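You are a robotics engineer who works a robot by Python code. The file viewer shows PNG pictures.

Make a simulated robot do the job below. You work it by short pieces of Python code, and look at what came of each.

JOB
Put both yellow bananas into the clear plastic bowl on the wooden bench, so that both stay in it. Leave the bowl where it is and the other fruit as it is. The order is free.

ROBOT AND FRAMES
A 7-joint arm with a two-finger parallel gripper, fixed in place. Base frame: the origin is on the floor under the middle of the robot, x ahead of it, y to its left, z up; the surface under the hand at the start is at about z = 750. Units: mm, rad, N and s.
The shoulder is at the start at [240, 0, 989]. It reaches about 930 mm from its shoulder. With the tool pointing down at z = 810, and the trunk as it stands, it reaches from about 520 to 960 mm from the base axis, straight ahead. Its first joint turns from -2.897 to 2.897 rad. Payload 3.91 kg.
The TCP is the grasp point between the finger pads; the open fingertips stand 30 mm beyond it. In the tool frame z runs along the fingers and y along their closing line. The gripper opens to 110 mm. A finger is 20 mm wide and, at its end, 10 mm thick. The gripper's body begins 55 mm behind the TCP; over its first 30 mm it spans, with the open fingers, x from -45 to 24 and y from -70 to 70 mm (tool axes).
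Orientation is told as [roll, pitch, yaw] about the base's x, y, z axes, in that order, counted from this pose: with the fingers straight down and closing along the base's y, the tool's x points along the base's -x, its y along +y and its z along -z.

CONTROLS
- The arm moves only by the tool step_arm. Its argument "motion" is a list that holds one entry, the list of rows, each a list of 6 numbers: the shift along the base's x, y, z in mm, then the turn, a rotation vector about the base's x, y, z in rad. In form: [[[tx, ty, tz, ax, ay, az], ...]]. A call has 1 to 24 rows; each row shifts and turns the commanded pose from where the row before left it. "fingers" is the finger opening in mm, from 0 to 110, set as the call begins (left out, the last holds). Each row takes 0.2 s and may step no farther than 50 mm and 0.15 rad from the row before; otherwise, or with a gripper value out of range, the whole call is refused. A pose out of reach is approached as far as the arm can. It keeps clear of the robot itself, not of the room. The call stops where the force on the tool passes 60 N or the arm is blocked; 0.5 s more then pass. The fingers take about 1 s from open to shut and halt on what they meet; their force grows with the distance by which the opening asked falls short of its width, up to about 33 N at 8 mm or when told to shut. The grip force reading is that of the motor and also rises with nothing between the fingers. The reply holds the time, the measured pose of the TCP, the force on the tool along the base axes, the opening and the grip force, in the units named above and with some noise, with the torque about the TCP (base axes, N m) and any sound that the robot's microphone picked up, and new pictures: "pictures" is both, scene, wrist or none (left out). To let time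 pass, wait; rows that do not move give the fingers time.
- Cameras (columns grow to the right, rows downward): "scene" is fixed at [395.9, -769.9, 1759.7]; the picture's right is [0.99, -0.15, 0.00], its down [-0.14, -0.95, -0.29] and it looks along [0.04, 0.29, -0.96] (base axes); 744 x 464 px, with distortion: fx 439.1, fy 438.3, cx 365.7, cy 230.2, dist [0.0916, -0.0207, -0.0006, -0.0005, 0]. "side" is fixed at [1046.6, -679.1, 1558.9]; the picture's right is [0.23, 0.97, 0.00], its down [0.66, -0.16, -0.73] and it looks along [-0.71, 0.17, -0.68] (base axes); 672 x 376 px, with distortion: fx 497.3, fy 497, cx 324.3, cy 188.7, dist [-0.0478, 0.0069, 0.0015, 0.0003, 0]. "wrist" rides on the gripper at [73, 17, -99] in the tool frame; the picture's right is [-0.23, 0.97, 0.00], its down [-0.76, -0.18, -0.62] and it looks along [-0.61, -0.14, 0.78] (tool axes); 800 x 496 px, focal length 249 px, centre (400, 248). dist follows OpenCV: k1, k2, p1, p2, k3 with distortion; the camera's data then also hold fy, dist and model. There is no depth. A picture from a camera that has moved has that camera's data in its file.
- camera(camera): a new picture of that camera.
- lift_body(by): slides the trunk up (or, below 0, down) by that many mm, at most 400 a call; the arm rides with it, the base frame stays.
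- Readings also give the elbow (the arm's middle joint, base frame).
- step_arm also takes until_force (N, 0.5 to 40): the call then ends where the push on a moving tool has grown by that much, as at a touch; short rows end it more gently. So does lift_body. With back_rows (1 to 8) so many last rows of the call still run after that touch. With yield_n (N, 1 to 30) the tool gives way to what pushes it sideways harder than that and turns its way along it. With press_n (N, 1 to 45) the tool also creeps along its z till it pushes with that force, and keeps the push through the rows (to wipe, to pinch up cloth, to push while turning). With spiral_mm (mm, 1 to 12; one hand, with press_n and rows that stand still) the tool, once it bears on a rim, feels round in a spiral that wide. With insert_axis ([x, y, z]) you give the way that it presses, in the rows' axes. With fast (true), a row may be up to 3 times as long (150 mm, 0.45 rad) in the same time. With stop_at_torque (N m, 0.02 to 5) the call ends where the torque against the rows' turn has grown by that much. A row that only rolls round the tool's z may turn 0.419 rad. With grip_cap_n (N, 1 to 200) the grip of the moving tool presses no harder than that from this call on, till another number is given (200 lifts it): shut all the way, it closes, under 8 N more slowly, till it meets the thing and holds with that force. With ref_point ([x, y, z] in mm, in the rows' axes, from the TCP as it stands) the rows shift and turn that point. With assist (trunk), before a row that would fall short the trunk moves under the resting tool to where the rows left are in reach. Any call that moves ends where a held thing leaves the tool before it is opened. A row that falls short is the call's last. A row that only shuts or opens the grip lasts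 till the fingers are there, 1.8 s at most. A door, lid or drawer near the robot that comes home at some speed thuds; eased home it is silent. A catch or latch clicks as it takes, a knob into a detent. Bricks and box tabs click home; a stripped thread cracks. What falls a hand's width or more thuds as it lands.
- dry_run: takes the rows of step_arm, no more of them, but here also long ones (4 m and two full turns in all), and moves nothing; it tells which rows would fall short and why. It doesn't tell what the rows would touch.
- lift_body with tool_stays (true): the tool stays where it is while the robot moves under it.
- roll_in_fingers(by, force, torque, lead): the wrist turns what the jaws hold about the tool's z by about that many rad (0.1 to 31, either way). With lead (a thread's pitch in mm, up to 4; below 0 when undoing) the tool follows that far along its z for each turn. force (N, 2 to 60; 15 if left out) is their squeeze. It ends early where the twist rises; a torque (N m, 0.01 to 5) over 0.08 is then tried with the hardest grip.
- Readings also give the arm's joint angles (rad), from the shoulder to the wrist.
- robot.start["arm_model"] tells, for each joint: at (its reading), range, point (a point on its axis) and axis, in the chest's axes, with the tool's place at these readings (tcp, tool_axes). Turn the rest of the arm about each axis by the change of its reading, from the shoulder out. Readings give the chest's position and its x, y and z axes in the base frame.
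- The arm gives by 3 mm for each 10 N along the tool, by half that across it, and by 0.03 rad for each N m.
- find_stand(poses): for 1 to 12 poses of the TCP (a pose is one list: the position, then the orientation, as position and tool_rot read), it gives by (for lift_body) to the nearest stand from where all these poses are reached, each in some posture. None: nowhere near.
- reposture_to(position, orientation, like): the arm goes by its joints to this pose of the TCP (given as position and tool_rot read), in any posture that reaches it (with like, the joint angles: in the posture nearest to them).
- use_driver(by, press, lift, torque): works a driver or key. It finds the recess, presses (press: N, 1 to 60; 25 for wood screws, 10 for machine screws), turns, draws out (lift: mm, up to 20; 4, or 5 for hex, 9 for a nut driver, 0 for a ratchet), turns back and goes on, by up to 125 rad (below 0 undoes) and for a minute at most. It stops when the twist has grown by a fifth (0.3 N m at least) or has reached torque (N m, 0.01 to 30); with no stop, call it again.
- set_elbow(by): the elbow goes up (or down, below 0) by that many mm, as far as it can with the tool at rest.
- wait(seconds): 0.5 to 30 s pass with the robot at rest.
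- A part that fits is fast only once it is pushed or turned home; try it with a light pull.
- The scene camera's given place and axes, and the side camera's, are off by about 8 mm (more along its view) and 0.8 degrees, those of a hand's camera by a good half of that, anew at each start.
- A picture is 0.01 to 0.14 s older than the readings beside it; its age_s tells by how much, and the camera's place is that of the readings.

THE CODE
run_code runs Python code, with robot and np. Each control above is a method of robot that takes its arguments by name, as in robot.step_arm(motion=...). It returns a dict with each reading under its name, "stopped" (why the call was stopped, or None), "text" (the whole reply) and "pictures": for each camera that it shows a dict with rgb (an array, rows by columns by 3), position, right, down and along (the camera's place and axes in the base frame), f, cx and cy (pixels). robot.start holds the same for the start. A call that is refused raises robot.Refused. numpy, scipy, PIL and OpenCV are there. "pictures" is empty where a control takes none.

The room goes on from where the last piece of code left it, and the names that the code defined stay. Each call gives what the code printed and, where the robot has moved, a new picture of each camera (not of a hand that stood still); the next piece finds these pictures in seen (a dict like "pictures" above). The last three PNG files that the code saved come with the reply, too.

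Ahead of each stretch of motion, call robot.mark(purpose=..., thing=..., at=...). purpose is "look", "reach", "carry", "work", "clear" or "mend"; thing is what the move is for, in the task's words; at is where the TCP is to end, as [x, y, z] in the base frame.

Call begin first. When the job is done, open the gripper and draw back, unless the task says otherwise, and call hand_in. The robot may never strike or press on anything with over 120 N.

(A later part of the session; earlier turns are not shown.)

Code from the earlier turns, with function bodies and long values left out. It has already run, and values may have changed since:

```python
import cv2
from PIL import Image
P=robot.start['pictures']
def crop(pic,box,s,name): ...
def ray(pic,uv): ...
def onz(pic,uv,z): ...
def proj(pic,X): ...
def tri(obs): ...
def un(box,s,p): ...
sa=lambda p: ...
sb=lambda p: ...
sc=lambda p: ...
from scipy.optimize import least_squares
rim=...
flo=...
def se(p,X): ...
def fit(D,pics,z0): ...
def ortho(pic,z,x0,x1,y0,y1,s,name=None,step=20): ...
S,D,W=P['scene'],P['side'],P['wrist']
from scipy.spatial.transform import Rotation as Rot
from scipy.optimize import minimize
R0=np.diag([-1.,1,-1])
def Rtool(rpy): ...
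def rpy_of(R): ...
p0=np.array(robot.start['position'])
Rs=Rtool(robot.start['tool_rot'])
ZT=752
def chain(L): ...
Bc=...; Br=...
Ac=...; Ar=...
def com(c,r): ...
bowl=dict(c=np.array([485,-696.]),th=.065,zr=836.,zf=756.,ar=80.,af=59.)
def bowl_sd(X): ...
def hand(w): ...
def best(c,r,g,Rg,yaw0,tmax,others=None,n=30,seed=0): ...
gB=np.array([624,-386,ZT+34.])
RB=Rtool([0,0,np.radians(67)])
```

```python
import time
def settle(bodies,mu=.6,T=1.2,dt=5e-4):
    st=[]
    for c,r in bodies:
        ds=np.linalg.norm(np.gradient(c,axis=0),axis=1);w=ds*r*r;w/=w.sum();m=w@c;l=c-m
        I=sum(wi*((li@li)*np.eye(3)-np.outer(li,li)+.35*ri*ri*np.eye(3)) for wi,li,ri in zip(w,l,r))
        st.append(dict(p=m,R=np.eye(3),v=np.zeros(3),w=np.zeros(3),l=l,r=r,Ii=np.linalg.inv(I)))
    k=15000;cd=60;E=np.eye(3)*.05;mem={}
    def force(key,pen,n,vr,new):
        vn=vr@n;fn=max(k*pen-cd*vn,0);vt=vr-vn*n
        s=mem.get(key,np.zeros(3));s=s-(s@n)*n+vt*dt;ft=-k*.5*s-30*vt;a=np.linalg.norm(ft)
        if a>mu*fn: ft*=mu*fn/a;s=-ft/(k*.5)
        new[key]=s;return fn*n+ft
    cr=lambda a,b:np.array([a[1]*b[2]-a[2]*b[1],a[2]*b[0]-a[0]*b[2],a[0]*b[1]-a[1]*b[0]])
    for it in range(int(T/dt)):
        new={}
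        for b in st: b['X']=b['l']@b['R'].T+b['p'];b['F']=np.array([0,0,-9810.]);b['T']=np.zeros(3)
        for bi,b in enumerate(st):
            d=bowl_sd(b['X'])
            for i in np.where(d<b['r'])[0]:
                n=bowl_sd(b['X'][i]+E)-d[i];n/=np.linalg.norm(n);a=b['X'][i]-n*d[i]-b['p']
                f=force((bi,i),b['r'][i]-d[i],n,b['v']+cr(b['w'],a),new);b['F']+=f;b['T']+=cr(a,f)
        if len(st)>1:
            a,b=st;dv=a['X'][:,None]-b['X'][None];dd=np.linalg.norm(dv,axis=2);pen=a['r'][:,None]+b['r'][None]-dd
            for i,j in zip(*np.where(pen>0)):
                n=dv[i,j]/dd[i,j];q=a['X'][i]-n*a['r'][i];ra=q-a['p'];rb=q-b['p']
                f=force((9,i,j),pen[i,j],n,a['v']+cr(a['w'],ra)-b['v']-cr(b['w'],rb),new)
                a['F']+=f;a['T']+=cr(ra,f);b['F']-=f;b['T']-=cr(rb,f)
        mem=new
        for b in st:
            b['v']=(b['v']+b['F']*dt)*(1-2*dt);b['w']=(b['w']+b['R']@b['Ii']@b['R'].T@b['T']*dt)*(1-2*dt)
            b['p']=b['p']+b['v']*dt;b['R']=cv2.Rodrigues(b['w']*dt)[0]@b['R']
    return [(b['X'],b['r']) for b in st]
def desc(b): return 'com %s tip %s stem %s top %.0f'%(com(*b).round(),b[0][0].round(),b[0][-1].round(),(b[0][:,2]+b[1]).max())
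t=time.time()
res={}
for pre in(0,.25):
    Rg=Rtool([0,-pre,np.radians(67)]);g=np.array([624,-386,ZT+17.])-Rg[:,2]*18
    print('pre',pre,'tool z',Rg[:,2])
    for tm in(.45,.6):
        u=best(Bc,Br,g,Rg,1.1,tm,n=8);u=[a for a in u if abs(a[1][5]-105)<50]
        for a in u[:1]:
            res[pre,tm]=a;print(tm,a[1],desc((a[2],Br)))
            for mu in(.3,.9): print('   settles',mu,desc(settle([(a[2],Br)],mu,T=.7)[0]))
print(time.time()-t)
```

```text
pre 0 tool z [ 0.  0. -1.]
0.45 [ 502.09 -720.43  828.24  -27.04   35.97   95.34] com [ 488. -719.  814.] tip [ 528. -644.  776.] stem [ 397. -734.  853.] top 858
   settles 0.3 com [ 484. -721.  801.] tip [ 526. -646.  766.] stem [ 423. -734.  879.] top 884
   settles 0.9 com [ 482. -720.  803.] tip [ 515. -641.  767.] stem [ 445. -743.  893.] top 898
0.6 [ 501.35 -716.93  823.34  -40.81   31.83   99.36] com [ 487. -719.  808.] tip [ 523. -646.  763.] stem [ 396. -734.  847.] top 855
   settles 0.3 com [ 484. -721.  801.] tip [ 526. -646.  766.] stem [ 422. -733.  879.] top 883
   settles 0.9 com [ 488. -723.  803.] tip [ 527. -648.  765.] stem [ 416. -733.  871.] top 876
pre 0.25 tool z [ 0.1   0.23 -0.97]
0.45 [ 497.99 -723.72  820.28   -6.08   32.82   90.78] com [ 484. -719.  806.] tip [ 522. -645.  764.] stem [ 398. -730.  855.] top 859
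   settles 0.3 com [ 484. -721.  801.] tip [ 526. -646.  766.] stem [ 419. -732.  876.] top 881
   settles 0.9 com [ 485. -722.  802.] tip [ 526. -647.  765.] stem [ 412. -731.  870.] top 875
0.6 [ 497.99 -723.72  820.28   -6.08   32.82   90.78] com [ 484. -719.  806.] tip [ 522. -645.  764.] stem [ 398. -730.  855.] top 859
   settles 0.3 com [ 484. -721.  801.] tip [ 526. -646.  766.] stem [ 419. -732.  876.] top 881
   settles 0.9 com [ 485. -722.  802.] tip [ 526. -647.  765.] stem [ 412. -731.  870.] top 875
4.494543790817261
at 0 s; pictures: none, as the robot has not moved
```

```python
Brest=settle([(res[.25,.45][2],Br)],.7,T=.7)[0]
t=time.time();resA={}
for pre in(-.25,0,.25):
    Rg=Rtool([0,-pre,np.radians(58)]);g=np.array([583,-341,ZT+17.])-Rg[:,2]*18
    u=[]
    for y0 in(0,1.5,3.0,-1.5): u+=best(Ac,Ar,g,Rg,y0,.5,others=Brest,n=6,seed=int(y0*2+5))
    u.sort(key=lambda a:a[0]);v=[]
    for a in u:
        if all(np.abs(a[2]-b[2]).max()>8 for b in v): v.append(a)
    resA[pre]=v;print('pre',pre)
    for a in v[:5]:
        print(' ',a[1],desc((a[2],Ar)))
        s=settle([Brest,(a[2],Ar)],.6,T=.7);print('      ->',desc(s[1]),'| B',com(*s[0]).round())
print(time.time()-t)
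```

```text
pre -0.25
  [ 486.22 -675.35  832.84   39.91  -10.22  108.96] com [ 480. -664.  817.] tip [ 432. -723.  762.] stem [ 450. -589.  864.] top 872
      -> com [ 480. -664.  817.] tip [ 432. -723.  762.] stem [ 450. -589.  865.] top 872 | B [ 485. -722.  802.]
  [ 492.63 -673.26  832.92   36.85  -18.63   87.4 ] com [ 489. -661.  817.] tip [ 429. -708.  762.] stem [ 476. -581.  865.] top 872
      -> com [ 489. -661.  817.] tip [ 429. -708.  762.] stem [ 476. -581.  864.] top 872 | B [ 485. -722.  802.]
  [ 495.32 -671.69  835.76    2.57  -40.97   41.31] com [ 499. -663.  818.] tip [ 428. -687.  761.] stem [ 524. -578.  850.] top 867
      -> com [ 499. -663.  818.] tip [ 428. -687.  761.] stem [ 524. -578.  850.] top 867 | B [ 485. -722.  802.]
  [ 473.46 -697.34  840.21  -49.58    4.18 -165.12] com [ 482. -707.  824.] tip [ 499. -639.  761.] stem [ 542. -762.  871.] top 882
      -> com [ 482. -707.  824.] tip [ 499. -639.  761.] stem [ 542. -763.  869.] top 881 | B [ 485. -722.  801.]
  [ 463.87 -687.45  840.02  -47.23   16.42 -195.78] com [ 470. -699.  825.] tip [ 507. -641.  761.] stem [ 509. -769.  873.] top 883
      -> com [ 463. -698.  821.] tip [ 507. -640.  761.] stem [ 499. -756.  886.] top 891 | B [ 484. -721.  802.]
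pre 0
  [ 482.49 -664.84  831.51  -15.6   -46.97  328.1 ] com [ 491. -677.  818.] tip [ 575. -672.  860.] stem [ 436. -751.  802.] top 866
      -> com [ 486. -667.  799.] tip [ 551. -637.  860.] stem [ 425. -738.  806.] top 864 | B [ 485. -722.  802.]
  [ 502.48 -663.74  834.92  -20.79  -43.89  269.32] com [ 506. -676.  819.] tip [ 575. -722.  862.] stem [ 424. -707.  787.] top 869
      -> com [ 504. -662.  805.] tip [ 570. -686.  868.] stem [ 425. -706.  783.] top 873 | B [ 485. -722.  802.]
  [ 515.72 -682.93  835.5   -40.72    4.29  203.54] com [ 507. -694.  821.] tip [ 539. -775.  855.] stem [ 418. -663.  812.] top 862
      -> com [ 507. -693.  820.] tip [ 539. -774.  855.] stem [ 419. -663.  810.] top 862 | B [ 485. -722.  802.]
  [ 515.06 -688.15  837.3   -36.74   -3.85  184.06] com [ 507. -697.  821.] tip [ 520. -784.  855.] stem [ 427. -652.  800.] top 863
      -> com [ 507. -697.  820.] tip [ 520. -783.  855.] stem [ 427. -652.  800.] top 862 | B [ 485. -722.  802.]
  [ 495.96 -679.76  838.62   31.75  -38.63   65.72] com [ 497. -667.  823.] tip [ 425. -708.  778.] stem [ 505. -580.  857.] top 868
      -> com [ 495. -664.  818.] tip [ 429. -699.  761.] stem [ 508. -576.  847.] top 867 | B [ 485. -722.  802.]
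pre 0.25
  [ 502.21 -666.01  829.63  -31.47  -22.69  284.09] com [ 503. -680.  815.] tip [ 577. -706.  866.] stem [ 425. -728.  794.] top 872
      -> com [ 494. -663.  802.] tip [ 563. -656.  865.] stem [ 424. -724.  795.] top 869 | B [ 485. -722.  802.]
  [ 502.81 -664.29  831.27  -27.13  -42.    257.16] com [ 505. -677.  815.] tip [ 556. -723.  879.] stem [ 428. -704.  769.] top 884
      -> com [ 507. -668.  807.] tip [ 569. -708.  864.] stem [ 428. -702.  770.] top 869 | B [ 485. -722.  802.]
  [ 488.84 -665.62  829.67  -28.78  -30.71  330.2 ] com [ 495. -679.  816.] tip [ 575. -666.  864.] stem [ 444. -757.  805.] top 870
      -> com [ 487. -668.  798.] tip [ 555. -642.  858.] stem [ 427. -740.  803.] top 862 | B [ 485. -722.  802.]
  [ 517.13 -691.3   837.87  -13.34    8.42  184.39] com [ 507. -696.  821.] tip [ 522. -782.  855.] stem [ 426. -652.  805.] top 862
      -> com [ 507. -696.  820.] tip [ 523. -782.  855.] stem [ 426. -652.  804.] top 862 | B [ 485. -722.  802.]
  [ 517.89 -718.54  843.31   -9.55   10.41  110.92] com [ 508. -716.  826.] tip [ 460. -789.  861.] stem [ 478. -630.  804.] top 869
      -> com [ 510. -716.  825.] tip [ 462. -788.  862.] stem [ 482. -629.  807.] top 869 | B [ 485. -722.  802.]
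15.58321237564087
at 0 s; pictures: none, as the robot has not moved
```

```python
from scipy.spatial.transform import Slerp
from scipy.special import comb
cur={'p':np.array(robot.start['position'],float),'R':Rtool(robot.start['tool_rot'])}
def rows_to(pts,R1,p0=None,Ra=None,step=40,astep=.12,rspan=(0,1),nmin=2):
    p0=cur['p'] if p0 is None else p0;Ra=cur['R'] if Ra is None else Ra
    C=np.array([p0]+list(pts),float);m=len(C)-1;tt=np.linspace(0,1,400)
    Bz=sum(comb(m,i)*(tt**i*(1-tt)**(m-i))[:,None]*C[i] for i in range(m+1))
    s=np.r_[0,np.cumsum(np.linalg.norm(np.diff(Bz,axis=0),axis=1))];s/=s[-1]
    sl=Slerp([0,1],Rot.from_matrix([Ra,R1]))
    for n in range(nmin,60):
        u=np.linspace(0,1,n+1);u=.45*u+.55*(.5-.5*np.cos(np.pi*u))
        Q=np.stack([np.interp(u,s,Bz[:,i]) for i in range(3)],1)
        Rr=sl(np.clip((u-rspan[0])/(rspan[1]-rspan[0]),0,1))
        d=np.diff(Q,axis=0);a=(Rr[1:]*Rr[:-1].inv()).as_rotvec()
        if np.linalg.norm(d,axis=1).max()<=step and np.linalg.norm(a,axis=1).max()<=astep: break
    return np.c_[d,a].tolist()
def upd(r):
    cur['p']=np.array(r['position'],float);cur['R']=Rtool(r['tool_rot']);print(r['text'])
RgB=Rtool([0,-.22,np.radians(67)]);gB=np.array([624,-386,ZT+17.])-RgB[:,2]*18
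preB=gB-RgB[:,2]*75
r1=rows_to([[500,-370,1080],preB-RgB[:,2]*120,preB],RgB,rspan=(0,.85));print(len(r1),preB)
print(robot.dry_run(motion=[r1])['text'])
def seg(L):
    o=[];p,R=cur['p'],cur['R']
    for q,Q in L: o.append(list(np.r_[np.array(q)-p,Rot.from_matrix(Q@R.T).as_rotvec()]));p,R=np.array(q),Q
    return o
def RR(p): return Rot.from_rotvec([p[3]/100,p[4]/100,0]).as_matrix()@Rtool([0,0,p[5]/100])
pl=res[.25,.45][1]
print(robot.dry_run(motion=[seg([(preB,RgB),(gB,RgB),(gB+[0,0,140],RgB),(pl[:3]+[0,0,110],RR(pl)),(pl[:3],RR(pl))])])['text'])
```

```text
16 [ 616.07 -404.68  859.76]
every row is in reach
would fall short: row 4, 5 (row 4: the arm is stretched; short by 108.0 mm and 0.175 rad; no clear posture reaches the last pose from here; with assist the robot looks for a place from which the rows are in reach)
at 0 s; pictures: scene, wrist, side
```

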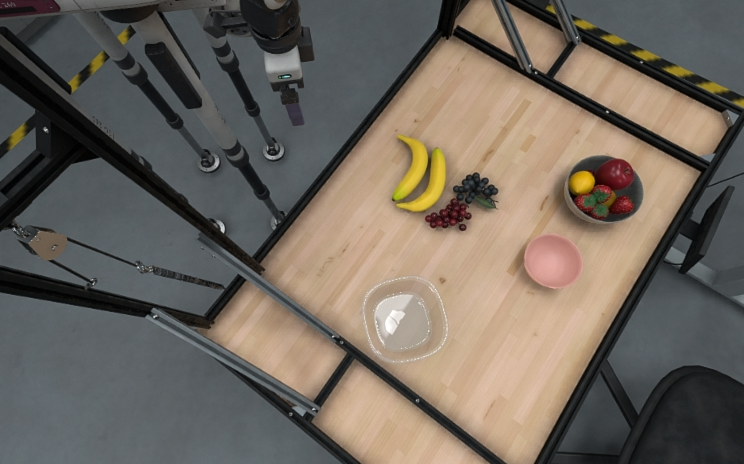

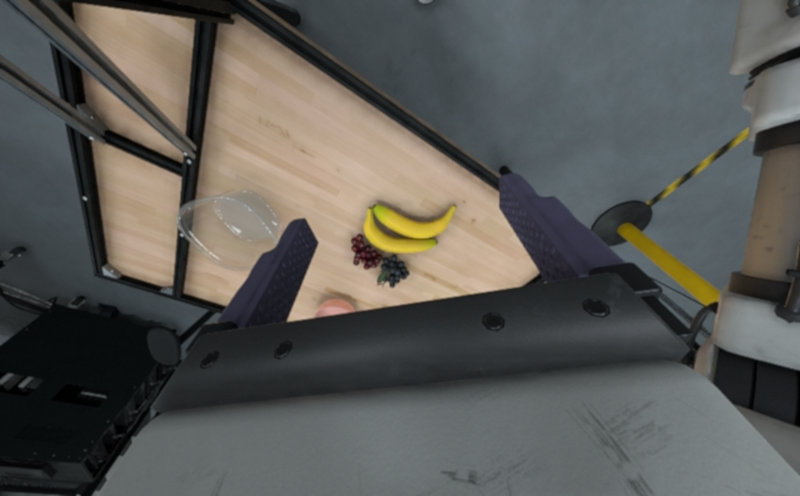

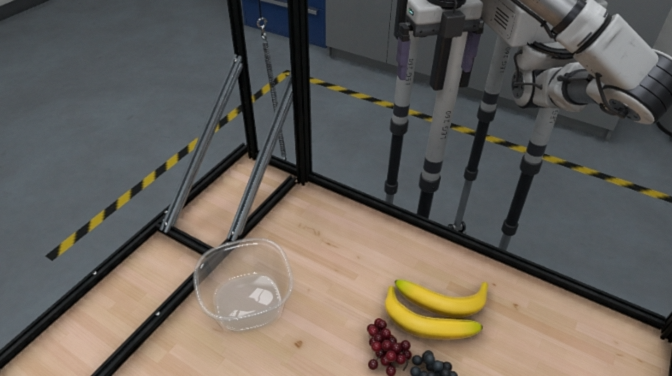

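```python
AM=robot.start['arm_model'];chest=np.array(robot.start['chest position'])
def fk(q):
    pts=np.array(AM['point']+[AM['tcp']],float);ax=np.array(AM['axis'],float);R=np.array(AM['tool_axes']).T
    for i in range(7):
        M=Rot.from_rotvec(ax[i]/np.linalg.norm(ax[i])*(q[i]-AM['at'][i])).as_matrix()
        pts[i+1:]=(pts[i+1:]-pts[i])@M.T+pts[i];ax[i+1:]=ax[i+1:]@M.T;R=M@R
    return pts+chest,R
for j4 in(.035,.2,.4,.6,.8,1.):
    q=list(AM['at']);q[3]=j4;p,_=fk(q);print(j4,np.linalg.norm(p[5]-p[1]))
SH=np.array([239.6,0,989.8])
def best(c,r,g,Rg,yaw0,tmax,others=None,n=30,seed=0,reach=700):
    loc=(c-g)@Rg;cl=(com(c,r)-g)@Rg;f,b=hand(54);rng=np.random.default_rng(seed);out=[]
    def con(p):
        R=RR(p);X=loc@R.T+p[:3];Fp=f@R.T+p[:3]
        o=[bowl_sd(X)-r,bowl_sd(Fp)-4,bowl_sd(b@R.T+p[:3])-10,[tmax*100-np.hypot(p[3],p[4]),reach-np.linalg.norm(p[:3]-205*R[:,2]-SH)]]
        if others is not None:
            o.append((np.linalg.norm(X[:,None]-others[0][None],axis=2)-others[1][None]).min(1)-r)
            o.append((np.linalg.norm(Fp[:,None]-others[0][None],axis=2)-others[1][None]).min(1)-3)
            o.append((np.linalg.norm((b@R.T+p[:3])[:,None]-others[0][None],axis=2)-others[1][None]).min(1)-15)
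        return np.concatenate(o)
    for i in range(n):
        x0=np.r_[bowl['c']+rng.normal(0,10,2),860,rng.normal(0,20,2)+[-30,-10],100*(yaw0+rng.normal(0,.7))]
        s=minimize(lambda p:(RR(p)@cl+p[:3])[2],x0,constraints={'type':'ineq','fun':con},method='SLSQP',options={'maxiter':120})
        if con(s.x).min()>-.3: out.append((s.fun,s.x,loc@RR(s.x).T+s.x[:3]))
    return out
def search(c,r,gc,yaw,pre,tm,others=None,n=5):
    Rg=Rtool([0,-pre,np.radians(yaw)]);g=np.array([*gc,ZT+17.])-Rg[:,2]*18;u=[]
    for y0 in(0,1.5,3.0,-1.5): u+=best(c,r,g,Rg,y0,tm,others=others,n=n,seed=int(y0*2+5))
    u.sort(key=lambda a:a[0]);v=[]
    for a in u:
        if all(np.abs(a[2]-b[2]).max()>12 for b in v): v.append(a)
    return v
resB={}
for pre in(-.2,0,.2):
    resB[pre]=v=search(Bc,Br,(624,-386),67,pre,.6);print('pre',pre)
    for a in v[:5]:
        print(' ',a[1],desc((a[2],Br)));print('      ->',desc(settle([(a[2],Br)],.6,T=.6)[0]))
```

```text
0.035 721.0815682892124
0.2 723.4056214635913
0.4 719.6263726990663
0.6 708.6568551385702
0.8 690.6066725775784
1.0 665.6561764773104
pre -0.2
  [ 458.24 -712.65  826.22  -45.42  -11.89 -134.41] com [ 470. -718.  810.] tip [ 494. -787.  868.] stem [ 524. -646.  766.] top 873
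      -> com [ 466. -720.  806.] tip [ 485. -783.  872.] stem [ 516. -638.  777.] top 876
  [ 464.91 -670.45  825.16  -23.46   46.27  343.38] com [ 460. -684.  810.] tip [ 395. -709.  871.] stem [ 535. -736.  769.] top 876
      -> com [ 459. -679.  806.] tip [ 399. -695.  876.] stem [ 546. -722.  782.] top 880
  [ 493.03 -721.1   831.33  -22.99  -36.02  -11.09] com [ 500. -715.  813.] tip [ 579. -709.  862.] stem [ 449. -647.  761.] top 869
      -> com [ 502. -726.  803.] tip [ 567. -727.  870.] stem [ 424. -666.  787.] top 874
  [ 505.86 -677.49  831.47  -40.53  -44.24  254.53] com [ 508. -693.  818.] tip [ 432. -652.  783.] stem [ 524. -786.  851.] top 858
      -> com [ 510. -697.  803.] tip [ 434. -656.  768.] stem [ 540. -712.  897.] top 901
  [ 504.13 -714.11  832.93  -49.9    33.32  107.64] com [ 489. -718.  819.] tip [ 522. -639.  783.] stem [ 398. -744.  851.] top 859
      -> com [ 482. -718.  804.] tip [ 517. -641.  765.] stem [ 508. -769.  886.] top 891
pre 0
  [ 505.93 -679.65  823.34  -31.83  -40.81  256.44] com [ 508. -694.  808.] tip [ 435. -658.  763.] stem [ 523. -785.  847.] top 855
      -> com [ 512. -693.  803.] tip [ 436. -655.  765.] stem [ 523. -763.  874.] top 878
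  [ 502.77 -714.76  824.21  -45.64   26.04  110.06] com [ 489. -718.  809.] tip [ 517. -643.  763.] stem [ 400. -744.  847.] top 856
      -> com [ 491. -723.  804.] tip [ 522. -644.  765.] stem [ 426. -739.  878.] top 883
  [ 489.54 -668.37  827.73    9.24  -57.96  336.85] com [ 502. -677.  813.] tip [ 429. -703.  763.] stem [ 576. -729.  856.] top 864
      -> com [ 505. -672.  807.] tip [ 428. -701.  765.] stem [ 549. -701.  892.] top 897
  [ 456.69 -707.23  829.    -59.28   -8.26 -143.23] com [ 468. -716.  814.] tip [ 487. -790.  866.] stem [ 527. -646.  773.] top 872
      -> com [ 462. -718.  805.] tip [ 470. -782.  872.] stem [ 515. -636.  784.] top 876
  [ 483.77 -721.84  832.31  -36.86  -45.65  -16.49] com [ 493. -719.  814.] tip [ 576. -718.  857.] stem [ 445. -649.  761.] top 865
      -> com [ 497. -728.  803.] tip [ 566. -729.  864.] stem [ 429. -658.  779.] top 869
pre 0.2
  [ 511.53 -682.26  820.87  -33.44  -12.47  249.52] com [ 508. -696.  806.] tip [ 434. -658.  764.] stem [ 520. -783.  854.] top 858
      -> com [ 511. -696.  802.] tip [ 436. -655.  765.] stem [ 521. -767.  872.] top 876
  [ 477.21 -669.    821.98    5.42  -36.23 -240.41] com [ 490. -675.  807.] tip [ 440. -741.  765.] stem [ 578. -679.  856.] top 860
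      -> com [ 492. -672.  800.] tip [ 437. -738.  767.] stem [ 555. -670.  878.] top 882
  [ 500.72 -714.37  828.5   -35.06    5.72  118.05] com [ 490. -717.  811.] tip [ 515. -642.  762.] stem [ 401. -749.  844.] top 857
      -> com [ 493. -723.  805.] tip [ 521. -644.  765.] stem [ 429. -741.  879.] top 884
  [ 454.36 -696.92  839.7   -59.56    7.24 -166.56] com [ 463. -708.  825.] tip [ 464. -793.  860.] stem [ 538. -647.  795.] top 868
      -> com [ 457. -710.  802.] tip [ 443. -774.  868.] stem [ 524. -636.  794.] top 872
  [ 483.76 -725.4   840.9   -20.15  -56.52  -14.38] com [ 495. -719.  825.] tip [ 581. -722.  859.] stem [ 440. -643.  789.] top 867
      -> com [ 497. -726.  802.] tip [ 561. -742.  869.] stem [ 424. -659.  794.] top 873
at 0 s; pictures: none, as the robot has not moved
```

```python
v=search(Bc,Br,(624,-386),67,.1,.6);aB=[a for a in v if abs(a[1][5]-110)<40][0];print(aB[1],desc((aB[2],Br)))
Brest=settle([(aB[2],Br)],.6,T=.7)[0];print(desc(Brest))
for pre in(-.25,0,.25):
    resA[pre]=v=search(Ac,Ar,(583,-341),58,pre,.6,others=Brest);print('pre',pre)
    for a in v[:5]:
        print(' ',a[1],desc((a[2],Ar)))
        s=settle([Brest,(a[2],Ar)],.6,T=.7);print('      ->',desc(s[1]),'| B',com(*s[0]).round())
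RgB=Rtool([0,-.1,np.radians(67)]);gB=np.array([624,-386,ZT+17.])-RgB[:,2]*18;preB=gB-RgB[:,2]*75
pl=aB[1];up=pl[:3]-RR(pl)[:,2]*60+[0,0,50];print(up)
print(robot.dry_run(motion=[seg([(preB,RgB),(gB,RgB),(gB+[0,0,140],RgB),(up,RR(pl)),(pl[:3],RR(pl))])])['text'])
```

```text
[ 501.15 -714.92  826.41  -40.25   16.23  110.07] com [ 489. -718.  810.] tip [ 519. -643.  763.] stem [ 399. -743.  845.] top 856
com [ 491. -723.  804.] tip [ 524. -645.  765.] stem [ 427. -738.  879.] top 884
pre -0.25
  [ 495.51 -673.3   835.64    1.9   -40.89   40.78] com [ 499. -664.  818.] tip [ 428. -689.  761.] stem [ 525. -580.  849.] top 867
      -> com [ 499. -664.  818.] tip [ 428. -689.  761.] stem [ 525. -580.  849.] top 867 | B [ 491. -723.  804.]
  [ 497.94 -679.75  837.64  -40.04  -29.92  -28.5 ] com [ 506. -678.  819.] tip [ 435. -658.  761.] stem [ 582. -627.  841.] top 867
      -> com [ 506. -678.  819.] tip [ 435. -658.  761.] stem [ 582. -627.  841.] top 867 | B [ 491. -723.  804.]
  [ 513.65 -682.74  836.3   -58.34  -14.01  189.06] com [ 507. -695.  822.] tip [ 524. -782.  854.] stem [ 426. -654.  802.] top 862
      -> com [ 508. -695.  820.] tip [ 525. -781.  854.] stem [ 426. -654.  801.] top 862 | B [ 491. -723.  804.]
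  [ 509.48 -675.45  838.61  -41.65  -43.19  220.59] com [ 509. -688.  823.] tip [ 552. -766.  853.] stem [ 421. -675.  794.] top 861
      -> com [ 511. -686.  816.] tip [ 554. -761.  854.] stem [ 422. -676.  789.] top 862 | B [ 491. -723.  804.]
  [ 461.32 -689.56  838.51  -58.79  -12.   -173.69] com [ 472. -701.  826.] tip [ 504. -640.  761.] stem [ 520. -753.  887.] top 892
      -> com [ 460. -700.  819.] tip [ 503. -639.  762.] stem [ 488. -736.  901.] top 906 | B [ 489. -721.  805.]
pre 0
  [ 505.09 -665.59  831.59  -37.22  -40.37  267.11] com [ 507. -680.  817.] tip [ 575. -723.  866.] stem [ 423. -711.  792.] top 872
      -> com [ 501. -660.  804.] tip [ 568. -668.  870.] stem [ 422. -710.  792.] top 874 | B [ 491. -723.  804.]
  [ 495.19 -678.51  835.95    3.71  -59.88   29.17] com [ 503. -669.  820.] tip [ 427. -684.  767.] stem [ 541. -588.  849.] top 867
      -> com [ 502. -668.  818.] tip [ 428. -681.  761.] stem [ 543. -588.  845.] top 866 | B [ 491. -723.  804.]
  [ 510.22 -675.77  836.28  -48.14  -35.81  196.09] com [ 508. -688.  820.] tip [ 524. -766.  870.] stem [ 431. -660.  774.] top 876
      -> com [ 508. -691.  816.] tip [ 529. -776.  850.] stem [ 431. -661.  771.] top 858 | B [ 491. -723.  804.]
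  [ 515.53 -679.96  835.38  -42.71    2.59  215.29] com [ 507. -692.  821.] tip [ 549. -769.  855.] stem [ 416. -672.  815.] top 863
      -> com [ 508. -691.  820.] tip [ 550. -767.  855.] stem [ 416. -671.  814.] top 862 | B [ 491. -723.  804.]
  [ 514.46 -687.71  838.29  -34.99   -7.75  185.8 ] com [ 507. -696.  822.] tip [ 521. -783.  855.] stem [ 427. -653.  799.] top 862
      -> com [ 507. -696.  821.] tip [ 522. -783.  854.] stem [ 427. -653.  798.] top 862 | B [ 491. -723.  804.]
pre 0.25
  [ 499.63 -666.14  828.72  -28.73  -26.02  290.89] com [ 502. -680.  814.] tip [ 577. -701.  866.] stem [ 428. -733.  791.] top 872
      -> com [ 493. -663.  801.] tip [ 562. -655.  864.] stem [ 424. -727.  796.] top 868 | B [ 491. -723.  804.]
  [ 496.7  -665.    829.48  -29.48  -48.7   272.26] com [ 501. -678.  815.] tip [ 556. -712.  883.] stem [ 430. -719.  770.] top 888
      -> com [ 501. -671.  806.] tip [ 571. -699.  863.] stem [ 430. -721.  770.] top 868 | B [ 491. -723.  804.]
  [ 484.75 -707.4   850.86  -51.83  -22.78   54.35] com [ 485. -710.  831.] tip [ 396. -735.  850.] stem [ 516. -639.  778.] top 863
      -> com [ 485. -710.  830.] tip [ 396. -735.  850.] stem [ 516. -639.  778.] top 863 | B [ 491. -723.  804.]
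  [ 497.78 -689.58  850.38  -37.71  -46.67  -43.27] com [ 510. -688.  834.] tip [ 435. -641.  802.] stem [ 598. -658.  848.] top 868
      -> com [ 511. -688.  824.] tip [ 442. -645.  777.] stem [ 595. -655.  850.] top 868 | B [ 491. -723.  804.]
  [ 500.57 -708.02  850.42  -60.     -0.34 -139.75] com [ 510. -717.  835.] tip [ 506. -629.  802.] stem [ 584. -771.  852.] top 869
      -> com [ 513. -716.  830.] tip [ 507. -633.  786.] stem [ 587. -773.  841.] top 869 | B [ 491. -723.  804.]
[ 510.58 -691.52  930.85]
every row is in reach
at 0 s; pictures: scene, wrist, side
```

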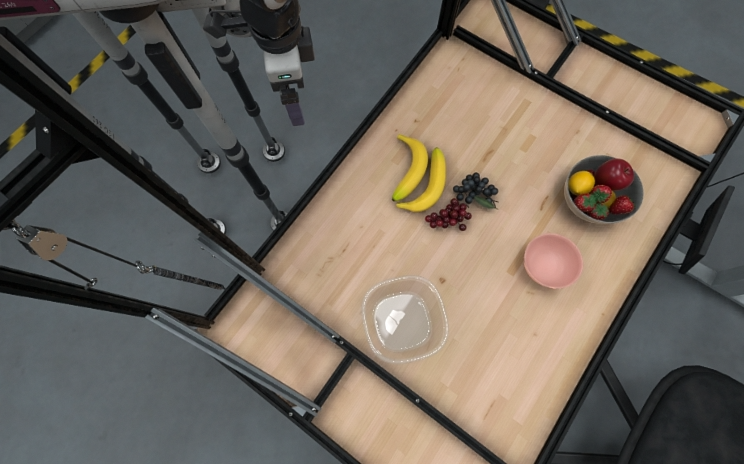

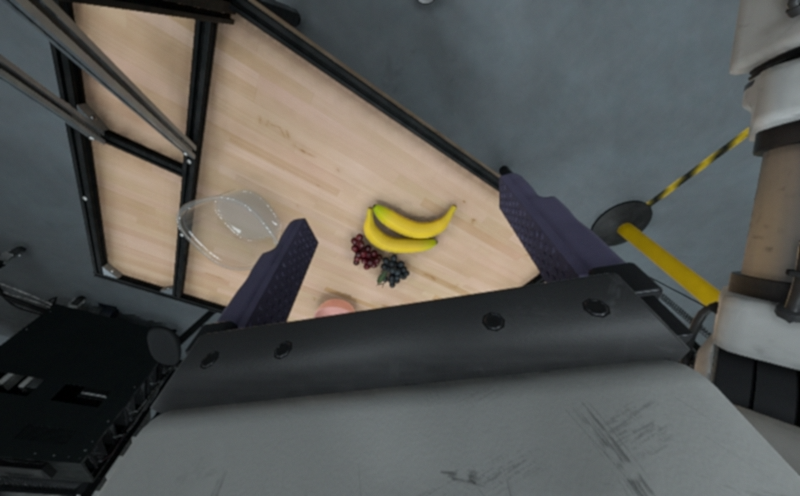

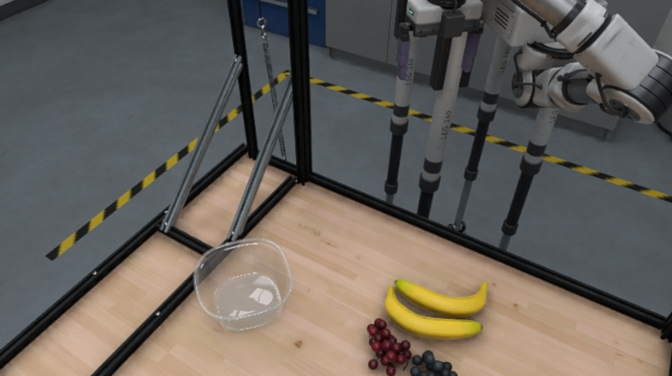

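```python
r1=rows_to([[500,-370,1070],preB-RgB[:,2]*110,preB],RgB,rspan=(0,.85))
print(robot.dry_run(motion=[r1])['text'])
robot.mark(purpose='reach',thing='first yellow banana',at=gB.tolist())
r=robot.step_arm(motion=[r1],fingers=48);upd(r);print(preB)
```

```text
every row is in reach
t: 3.7
position: [620.3, -394.1, 861.2]
tool_rot: [0.006, -0.098, 1.164]
wrist_force: [-0.3, -0.2, 0.7]
torque: [0.04, 0.01, -0.02]
grip_width: 47.6
grasp_force: 0.0
joint angles: [0.049, 1.759, 1.567, 1.557, 1.414, 1.67, 0.372]
elbow: [591.5, -52.8, 1056.5]
joints allow a turn about the tool's z of: [2.618, -3.491]
trunk travel left (down, up): [-504.0, 178.0]
chest position: [139.6, -0.0, 989.8]
chest axes: [[1.0, 0.0, 0.0001], [0.0, 1.0, 0.0], [-0.0001, 0.0, 1.0]]
[ 620.37 -394.55  861.54]
at 4 s; pictures: scene, wrist, side
```

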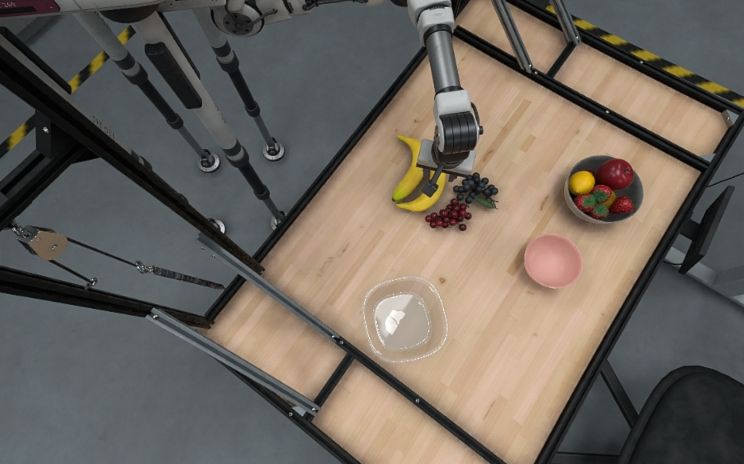

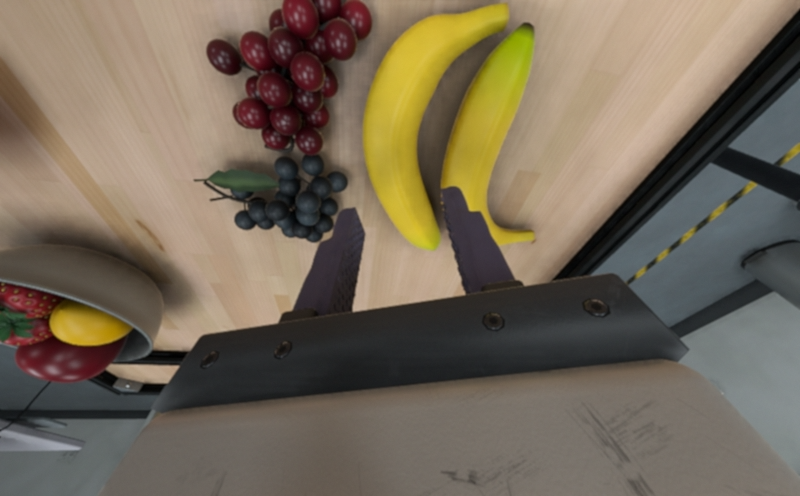

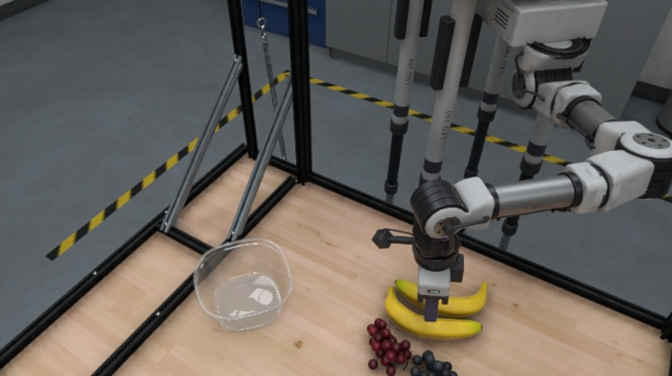

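```python
P1=dict(seen);W1=P1['wrist'];pose1=(cur['p'].copy(),cur['R'].copy())
def foot(im,g,R,w,x0,y1,s,col=(255,0,0)):
    for sg in(-1,1):
        q=np.array([(x,sg*(w/2+t),18) for x,t in((-10,0),(10,0),(10,10),(-10,10))])@R.T+g
        cv2.polylines(im,[np.int32(np.c_[(q[:,0]-x0)*s,(y1-q[:,1])*s])],True,col,1)
    return im
im=ortho(W1,770,460,740,-500,-220,3.5);Image.fromarray(foot(im,gB,RgB,48,460,-220,3.5)).save('a.png')
crop(W1,(280,0,600,320),3.5,'b.png')
crop(P1['side'],(360,170,520,350),6,'c.png')
for s in(-1,1):
    for x,t in((10,0),(10,10),(-10,0)):
        X=cur['p']+cur['R']@[x,s*(23.8+t),30];print(s,x,t,(proj(W1,X)[0]-[280,0]+.5)*3.5,(proj(P1['side'],X)[0]-[360,170]+.5)*6)
```

```text
-1 10 0 [277.52 713.12] [388.06 895.46]
-1 10 10 [220.62 725.14] [386.91 926.42]
-1 -10 0 [313.85 810.18] [460.77 902.03]
1 10 0 [564.39 652.47] [393.18 754.84]
1 10 10 [628.26 638.97] [394.19 726.64]
1 -10 0 [579.08 758.82] [463.11 760.6 ]
at 4 s; pictures: a.png, b.png, c.png
```

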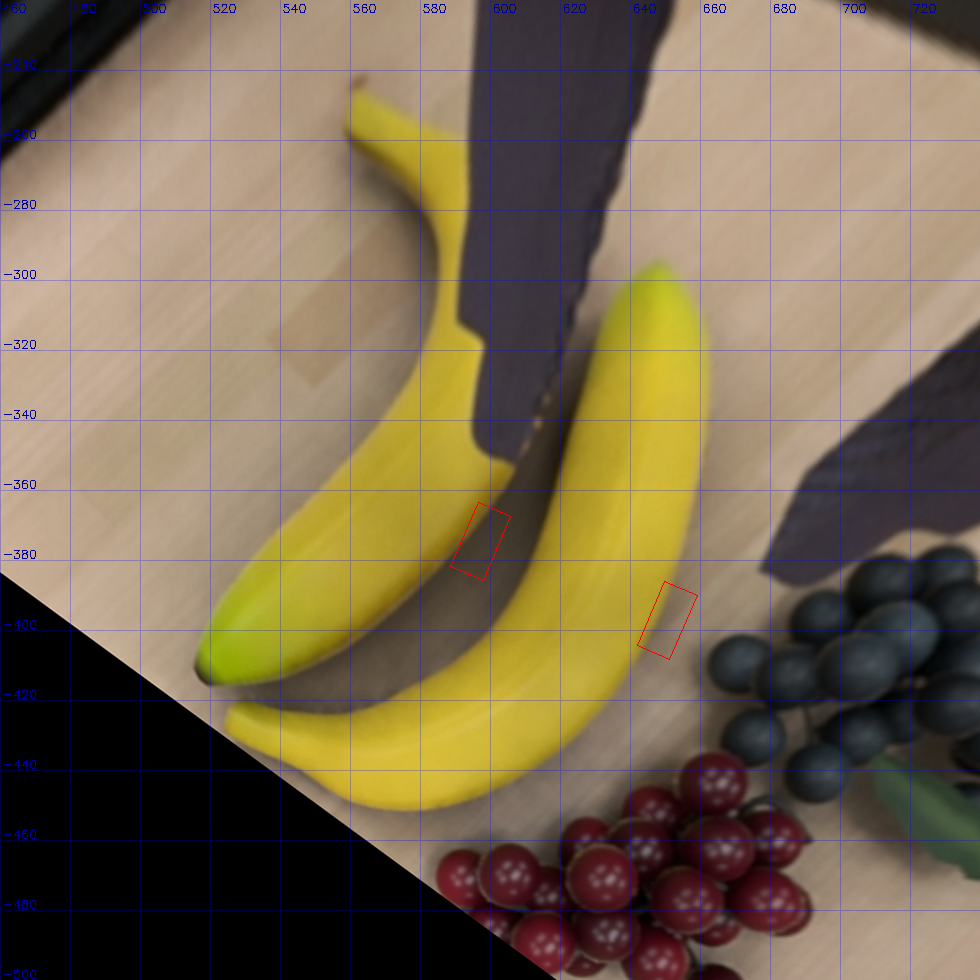

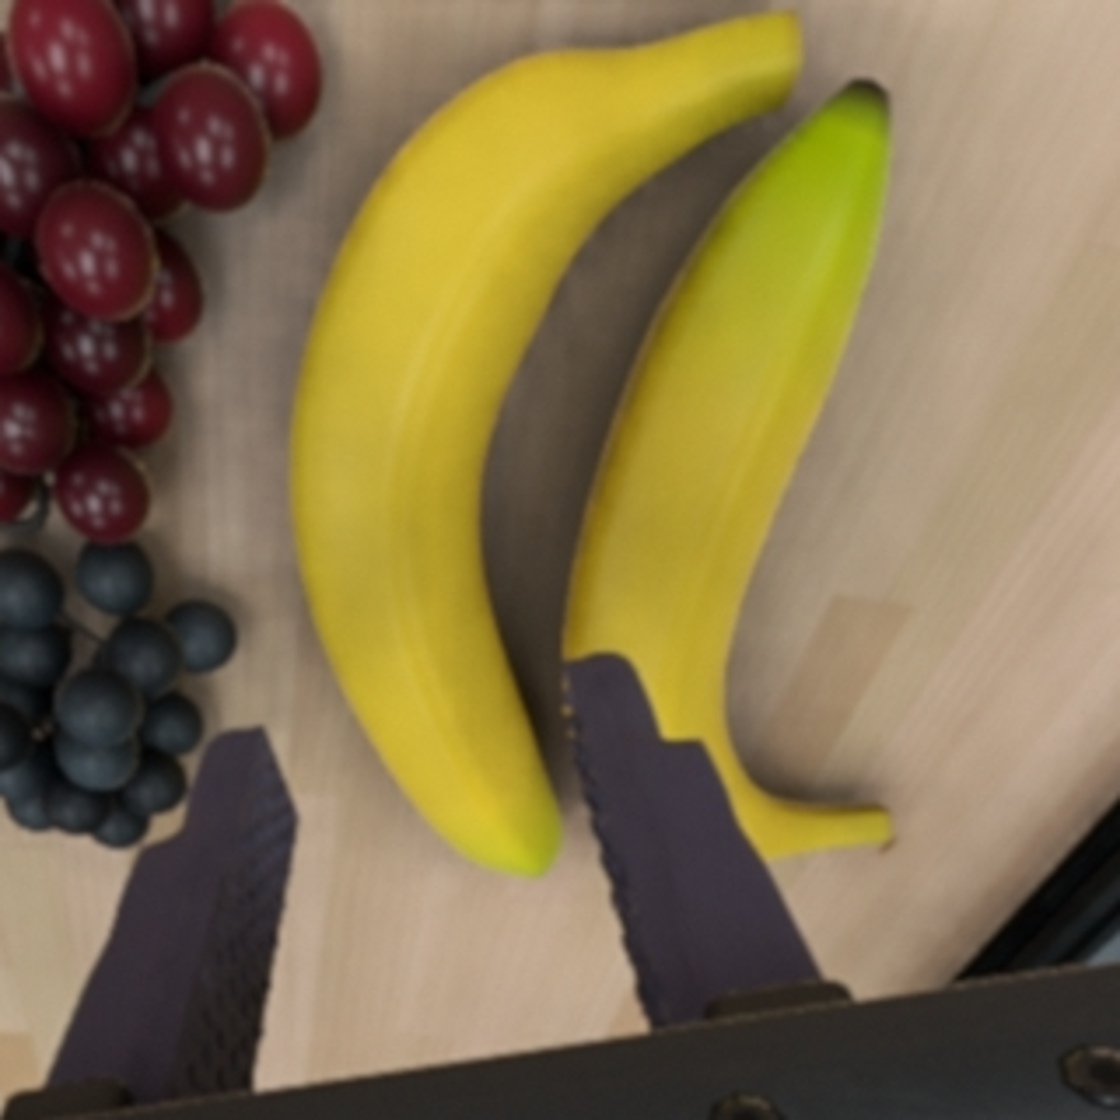

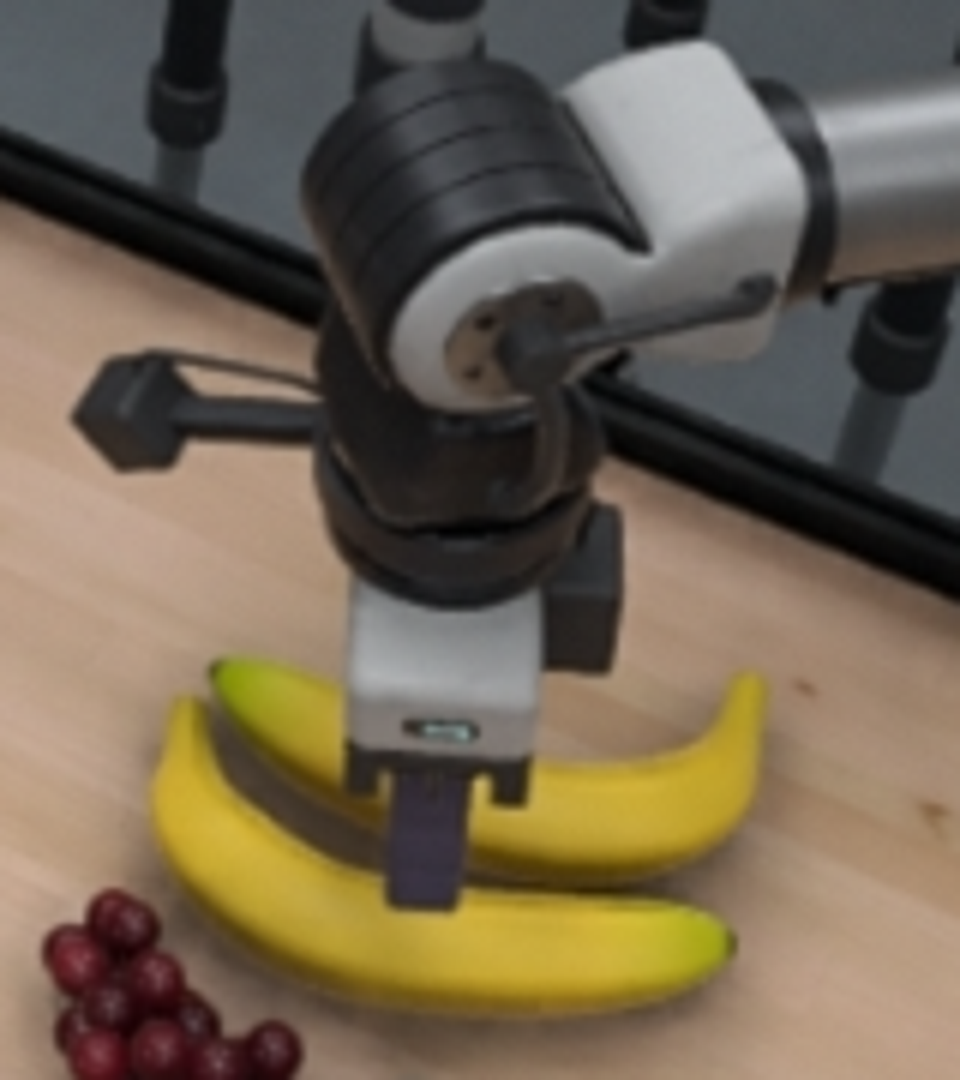

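```python
sd=lambda p:un((280,0),3.5,p)
pics={'S':S,'D':D,'W0':W,'W1':W1}
feat={'knot1':{'S':sa((338,123)),'D':sb((924,171)),'W0':sc((937,151)),'W1':sd((885,846))},
'knot2':{'S':sa((456,66)),'D':sb((1054,296)),'W0':sc((1003,284))},
'knot3':{'S':un((330,250),6,(674,183)),'D':un((170,215),7,(900,895))},
'knot4':{'S':un((330,250),6,(376,121)),'D':un((170,215),7,(969,524)),'W0':un((160,170),7,(962,249))},
'knot5':{'S':sa((890,272)),'W0':sc((712,683)),'W1':(149,232)},
'knot6':{'D':sb((657,152)),'W0':sc((668,128)),'W1':sd((914,603)),'S':sa((307,302))},
'knot7':{'D':sb((637,195)),'W0':sc((634,170)),'W1':sd((835,595)),'S':sa((348,330))},
'Atip':{'S':sa((319,538)),'D':sb((335,153)),'W0':sc((309,183)),'W1':sd((868,88))},
'Astem':{'S':sa((349,158)),'D':sb((871,158)),'W0':sc((873,182)),'W1':sd((890,824))},
'Bstem':{'S':sa((338,572)),'D':sb((306,183)),'W0':sc((279,197)),'W1':sd((798,50))},
'grape':{'S':sa((735,704)),'D':sb((198,650)),'W0':sc((184,573)),'W1':(224,57)},
'g2':{'S':sa((720,521)),'D':sb((463,624)),'W1':sd((114,577))},
'g3':{'S':sa((772,538)),'D':sb((453,691)),'W1':sd((22,591))}}
fing=[('W1',pose1,(10,-23.8),sd((262,727))),('W1',pose1,(-10,-23.8),sd((297,815))),('W1',pose1,(10,23.8),sd((566,660))),
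('W0',(p0,Rs),(10,-55),un((180,130),2.2,(274,195))),('W0',(p0,Rs),(-10,-55),un((180,130),2.2,(303,247))),('W0',(p0,Rs),(10,55),un((180,130),2.2,(703,103))),('W0',(p0,Rs),(-10,55),un((180,130),2.2,(703,168))),
('D',pose1,(10,-31),un((360,170),6,(388,906))),('D',pose1,(-10,-31),un((360,170),6,(459,911)))]
def adj(pic,e):
    A=np.stack([pic['right'],pic['down'],pic['along']],1);q=dict(pic);q['position']=pic['position']+A@e[:3]
    B=A@Rot.from_rotvec(e[3:]/1000).as_matrix();q['right'],q['down'],q['along']=B.T;return q
def BA():
    names=list(feat)
    def resid(x):
        E={'S':x[:6],'D':x[6:12],'W':x[12:18]};pc={k:adj(v,E[k[0]]) for k,v in pics.items()}
        o=[x[:12]/np.tile([5,5,8,9,9,9],2),x[12:18]/[2.7,2.7,4,5,5,5],[(x[18]-750)/8,(x[19]-30)/1]]
        for i,nm in enumerate(names):
            X=x[20+3*i:23+3*i]
            for k,uv in feat[nm].items(): o.append((proj(pc[k],X)[0]-uv)/(.5 if k in('S','D','W0') else 1.2))
            if nm.startswith('knot'):o.append([(X[2]-x[18])/.2])
        for k,(p,R),xy,uv in fing: o.append((proj(pc[k],p+R@[*xy,x[19]])[0]-uv)/1.)
        return np.concatenate(o)
    x0=np.r_[np.zeros(18),752,30,np.concatenate([tri([(pics[k],uv) for k,uv in feat[n].items()])[0] for n in names])]
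    s=least_squares(resid,x0,loss='soft_l1');x=s.x
    print('rms',s.fun.std(),'S',x[:6],'D',x[6:12],'W',x[12:18],'table',x[18],'tip',x[19],'sd',np.sqrt(np.diag(np.linalg.inv(s.jac.T@s.jac)))[18])
    for i,n in enumerate(names):print(n,x[20+3*i:23+3*i])
    return {'scene':x[:6],'side':x[6:12],'wrist':x[12:18]},x[18]
E,zt=BA()
PA={k:adj(P[k],E[k]) for k in P}
print(fit(rim,PA,830),fit(flo,PA,760))
for pic,n in((adj(W1,E['wrist']),'a'),(PA['scene'],'b')):
    im=ortho(pic,zt+17,460,740,-500,-220,3.5);Image.fromarray(foot(im,gB,RgB,48,460,-220,3.5)).save(n+'.png')
```

```text
rms 12.944841723934307 S [-0.89  0.83 -3.02 -2.36  1.07 12.11] D [ 0.83 -0.85  1.42 -7.94  0.16 -0.53] W [ 0.13 -2.68  4.57 -4.77  7.57  1.17] table 748.1360139282306 tip 29.677001049395635 sd 1.8482662601361382
knot1 [ 559.8  -218.5   748.13]
knot2 [ 613.99 -200.34  748.15]
knot3 [ 594.62 -619.08  748.15]
knot4 [ 486.1  -577.96  748.13]
knot5 [ 776.01 -325.87  748.13]
knot6 [ 531.53 -300.29  748.14]
knot7 [ 546.07 -314.14  748.11]
Atip [ 517.   -410.37  763.73]
Astem [ 558.45 -240.89  760.46]
Bstem [ 522.98 -421.22  758.26]
grape [ 668.06 -502.93  756.76]
g2 [ 678.8  -426.67  758.22]
g3 [ 697.59 -437.01  758.76]
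(array([ 486.57, -697.28,  829.02,   83.72,    0.07,    2.86]), np.float64(1.0449313468551105)) (array([ 486.62, -696.85,  753.62,   61.11,    0.06,    2.99]), np.float64(1.1137034599181665))
at 4 s; pictures: a.png, b.png
```

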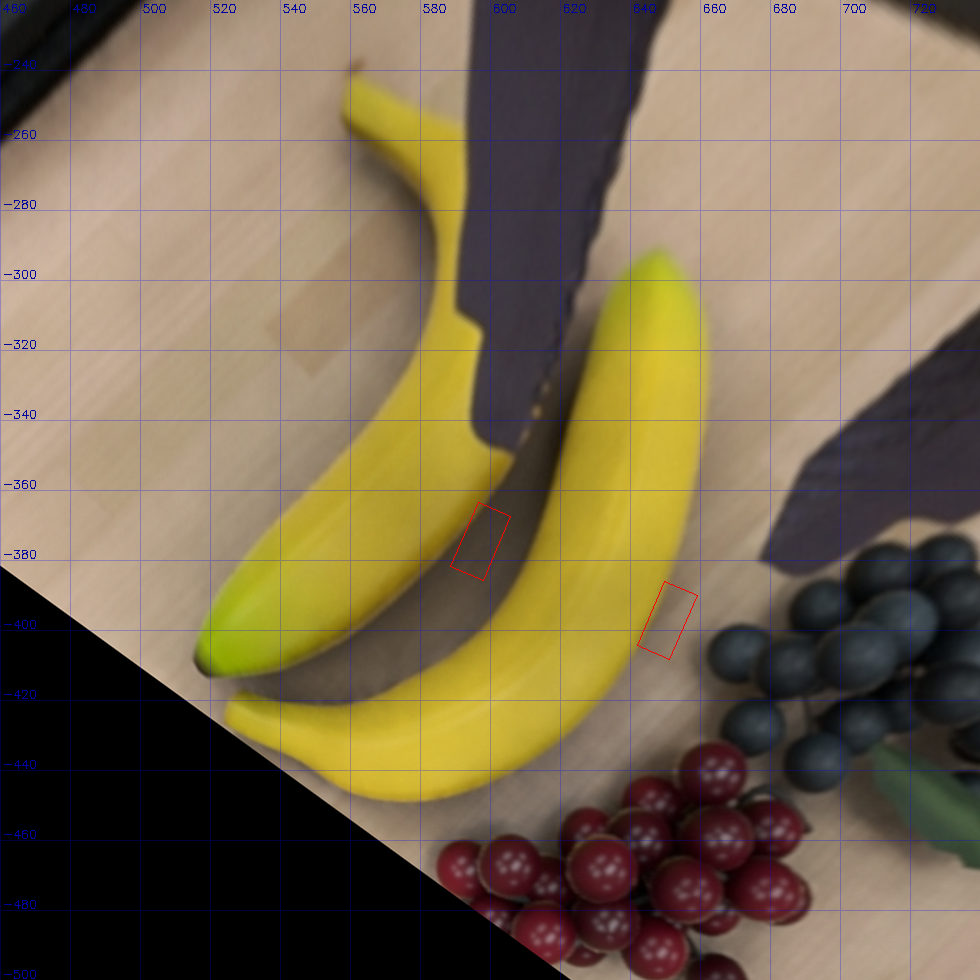

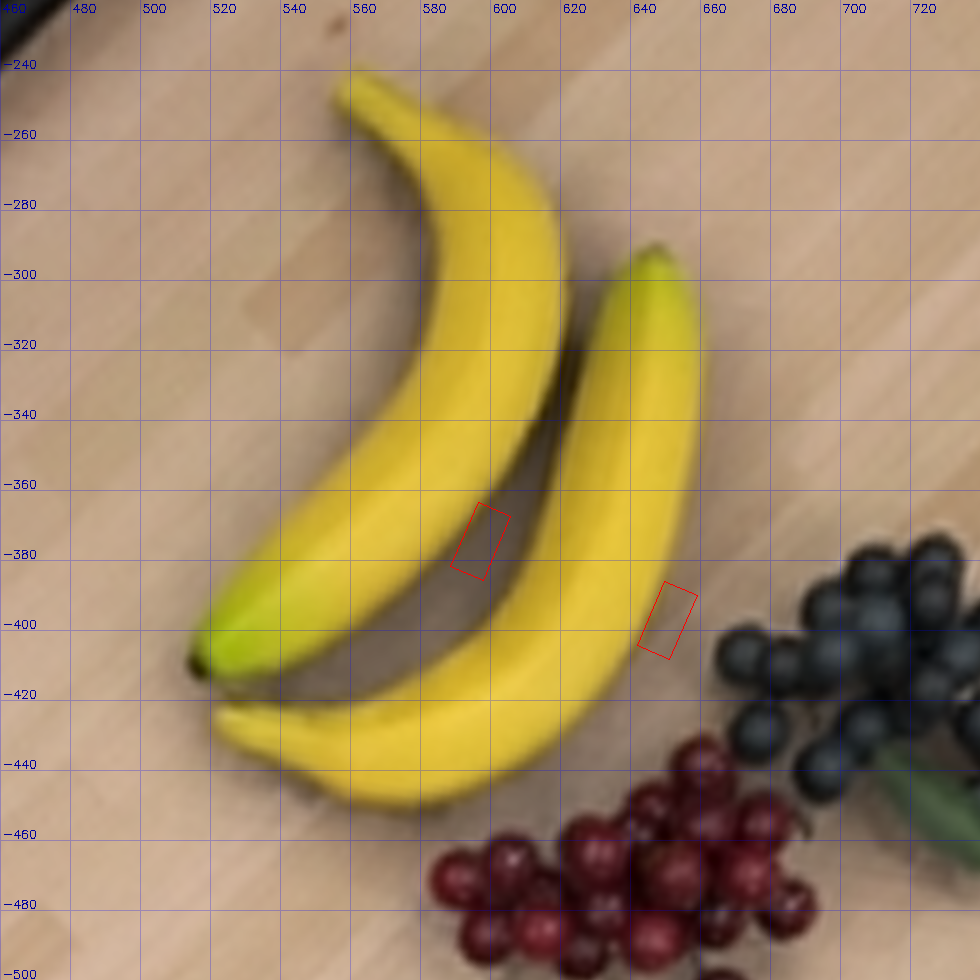

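```python
del feat['knot6'],feat['knot7']
E,zt=BA()
assert 746<zt<751
RgB=Rtool([0,-.1,np.radians(65)]);gB=np.array([625.3,-389.5,766.])-RgB[:,2]*19
rows=rows_to([gB-RgB[:,2]*55,gB-RgB[:,2]*40,gB],RgB,step=17,rspan=(0,.4))
r=robot.step_arm(motion=[rows]);upd(r);print(gB)
```

```text
rms 13.889060984829175 S [-0.5   0.89 -2.64 -1.91  0.8  12.63] D [ 1.08 -0.88  2.24 -8.02 -0.08 -0.92] W [ 0.04 -2.72  4.51 -5.14  8.21  0.91] table 748.7658554137862 tip 29.659765150325434 sd 1.9556003448412853
knot1 [ 559.75 -218.63  748.76]
knot2 [ 613.89 -200.46  748.78]
knot3 [ 594.72 -618.86  748.78]
knot4 [ 486.25 -577.72  748.76]
knot5 [ 775.81 -325.89  748.76]
Atip [ 517.06 -410.38  763.99]
Astem [ 558.42 -240.83  760.74]
Bstem [ 523.06 -421.2   758.55]
grape [ 667.98 -502.79  757.14]
g2 [ 678.68 -426.65  758.63]
g3 [ 697.45 -436.96  759.16]
t: 5.3
position: [622.4, -394.3, 783.4]
tool_rot: [-0.001, -0.101, 1.142]
wrist_force: [-0.2, 0.2, 0.6]
torque: [-0.01, 0.04, 0.02]
grip_width: 47.6
grasp_force: 0.2
joint angles: [0.049, 1.667, 1.667, 1.581, 1.517, 1.566, 0.375]
elbow: [596.2, -51.4, 1019.4]
joints allow a turn about the tool's z of: [2.618, -3.316]
trunk travel left (down, up): [-504.0, 178.0]
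chest position: [139.6, -0.0, 989.8]
chest axes: [[1.0, 0.0, -0.0001], [0.0, 1.0, 0.0], [0.0001, 0.0, 1.0]]
[ 624.5  -391.22  784.91]
at 5 s; pictures: scene, wrist, side
```

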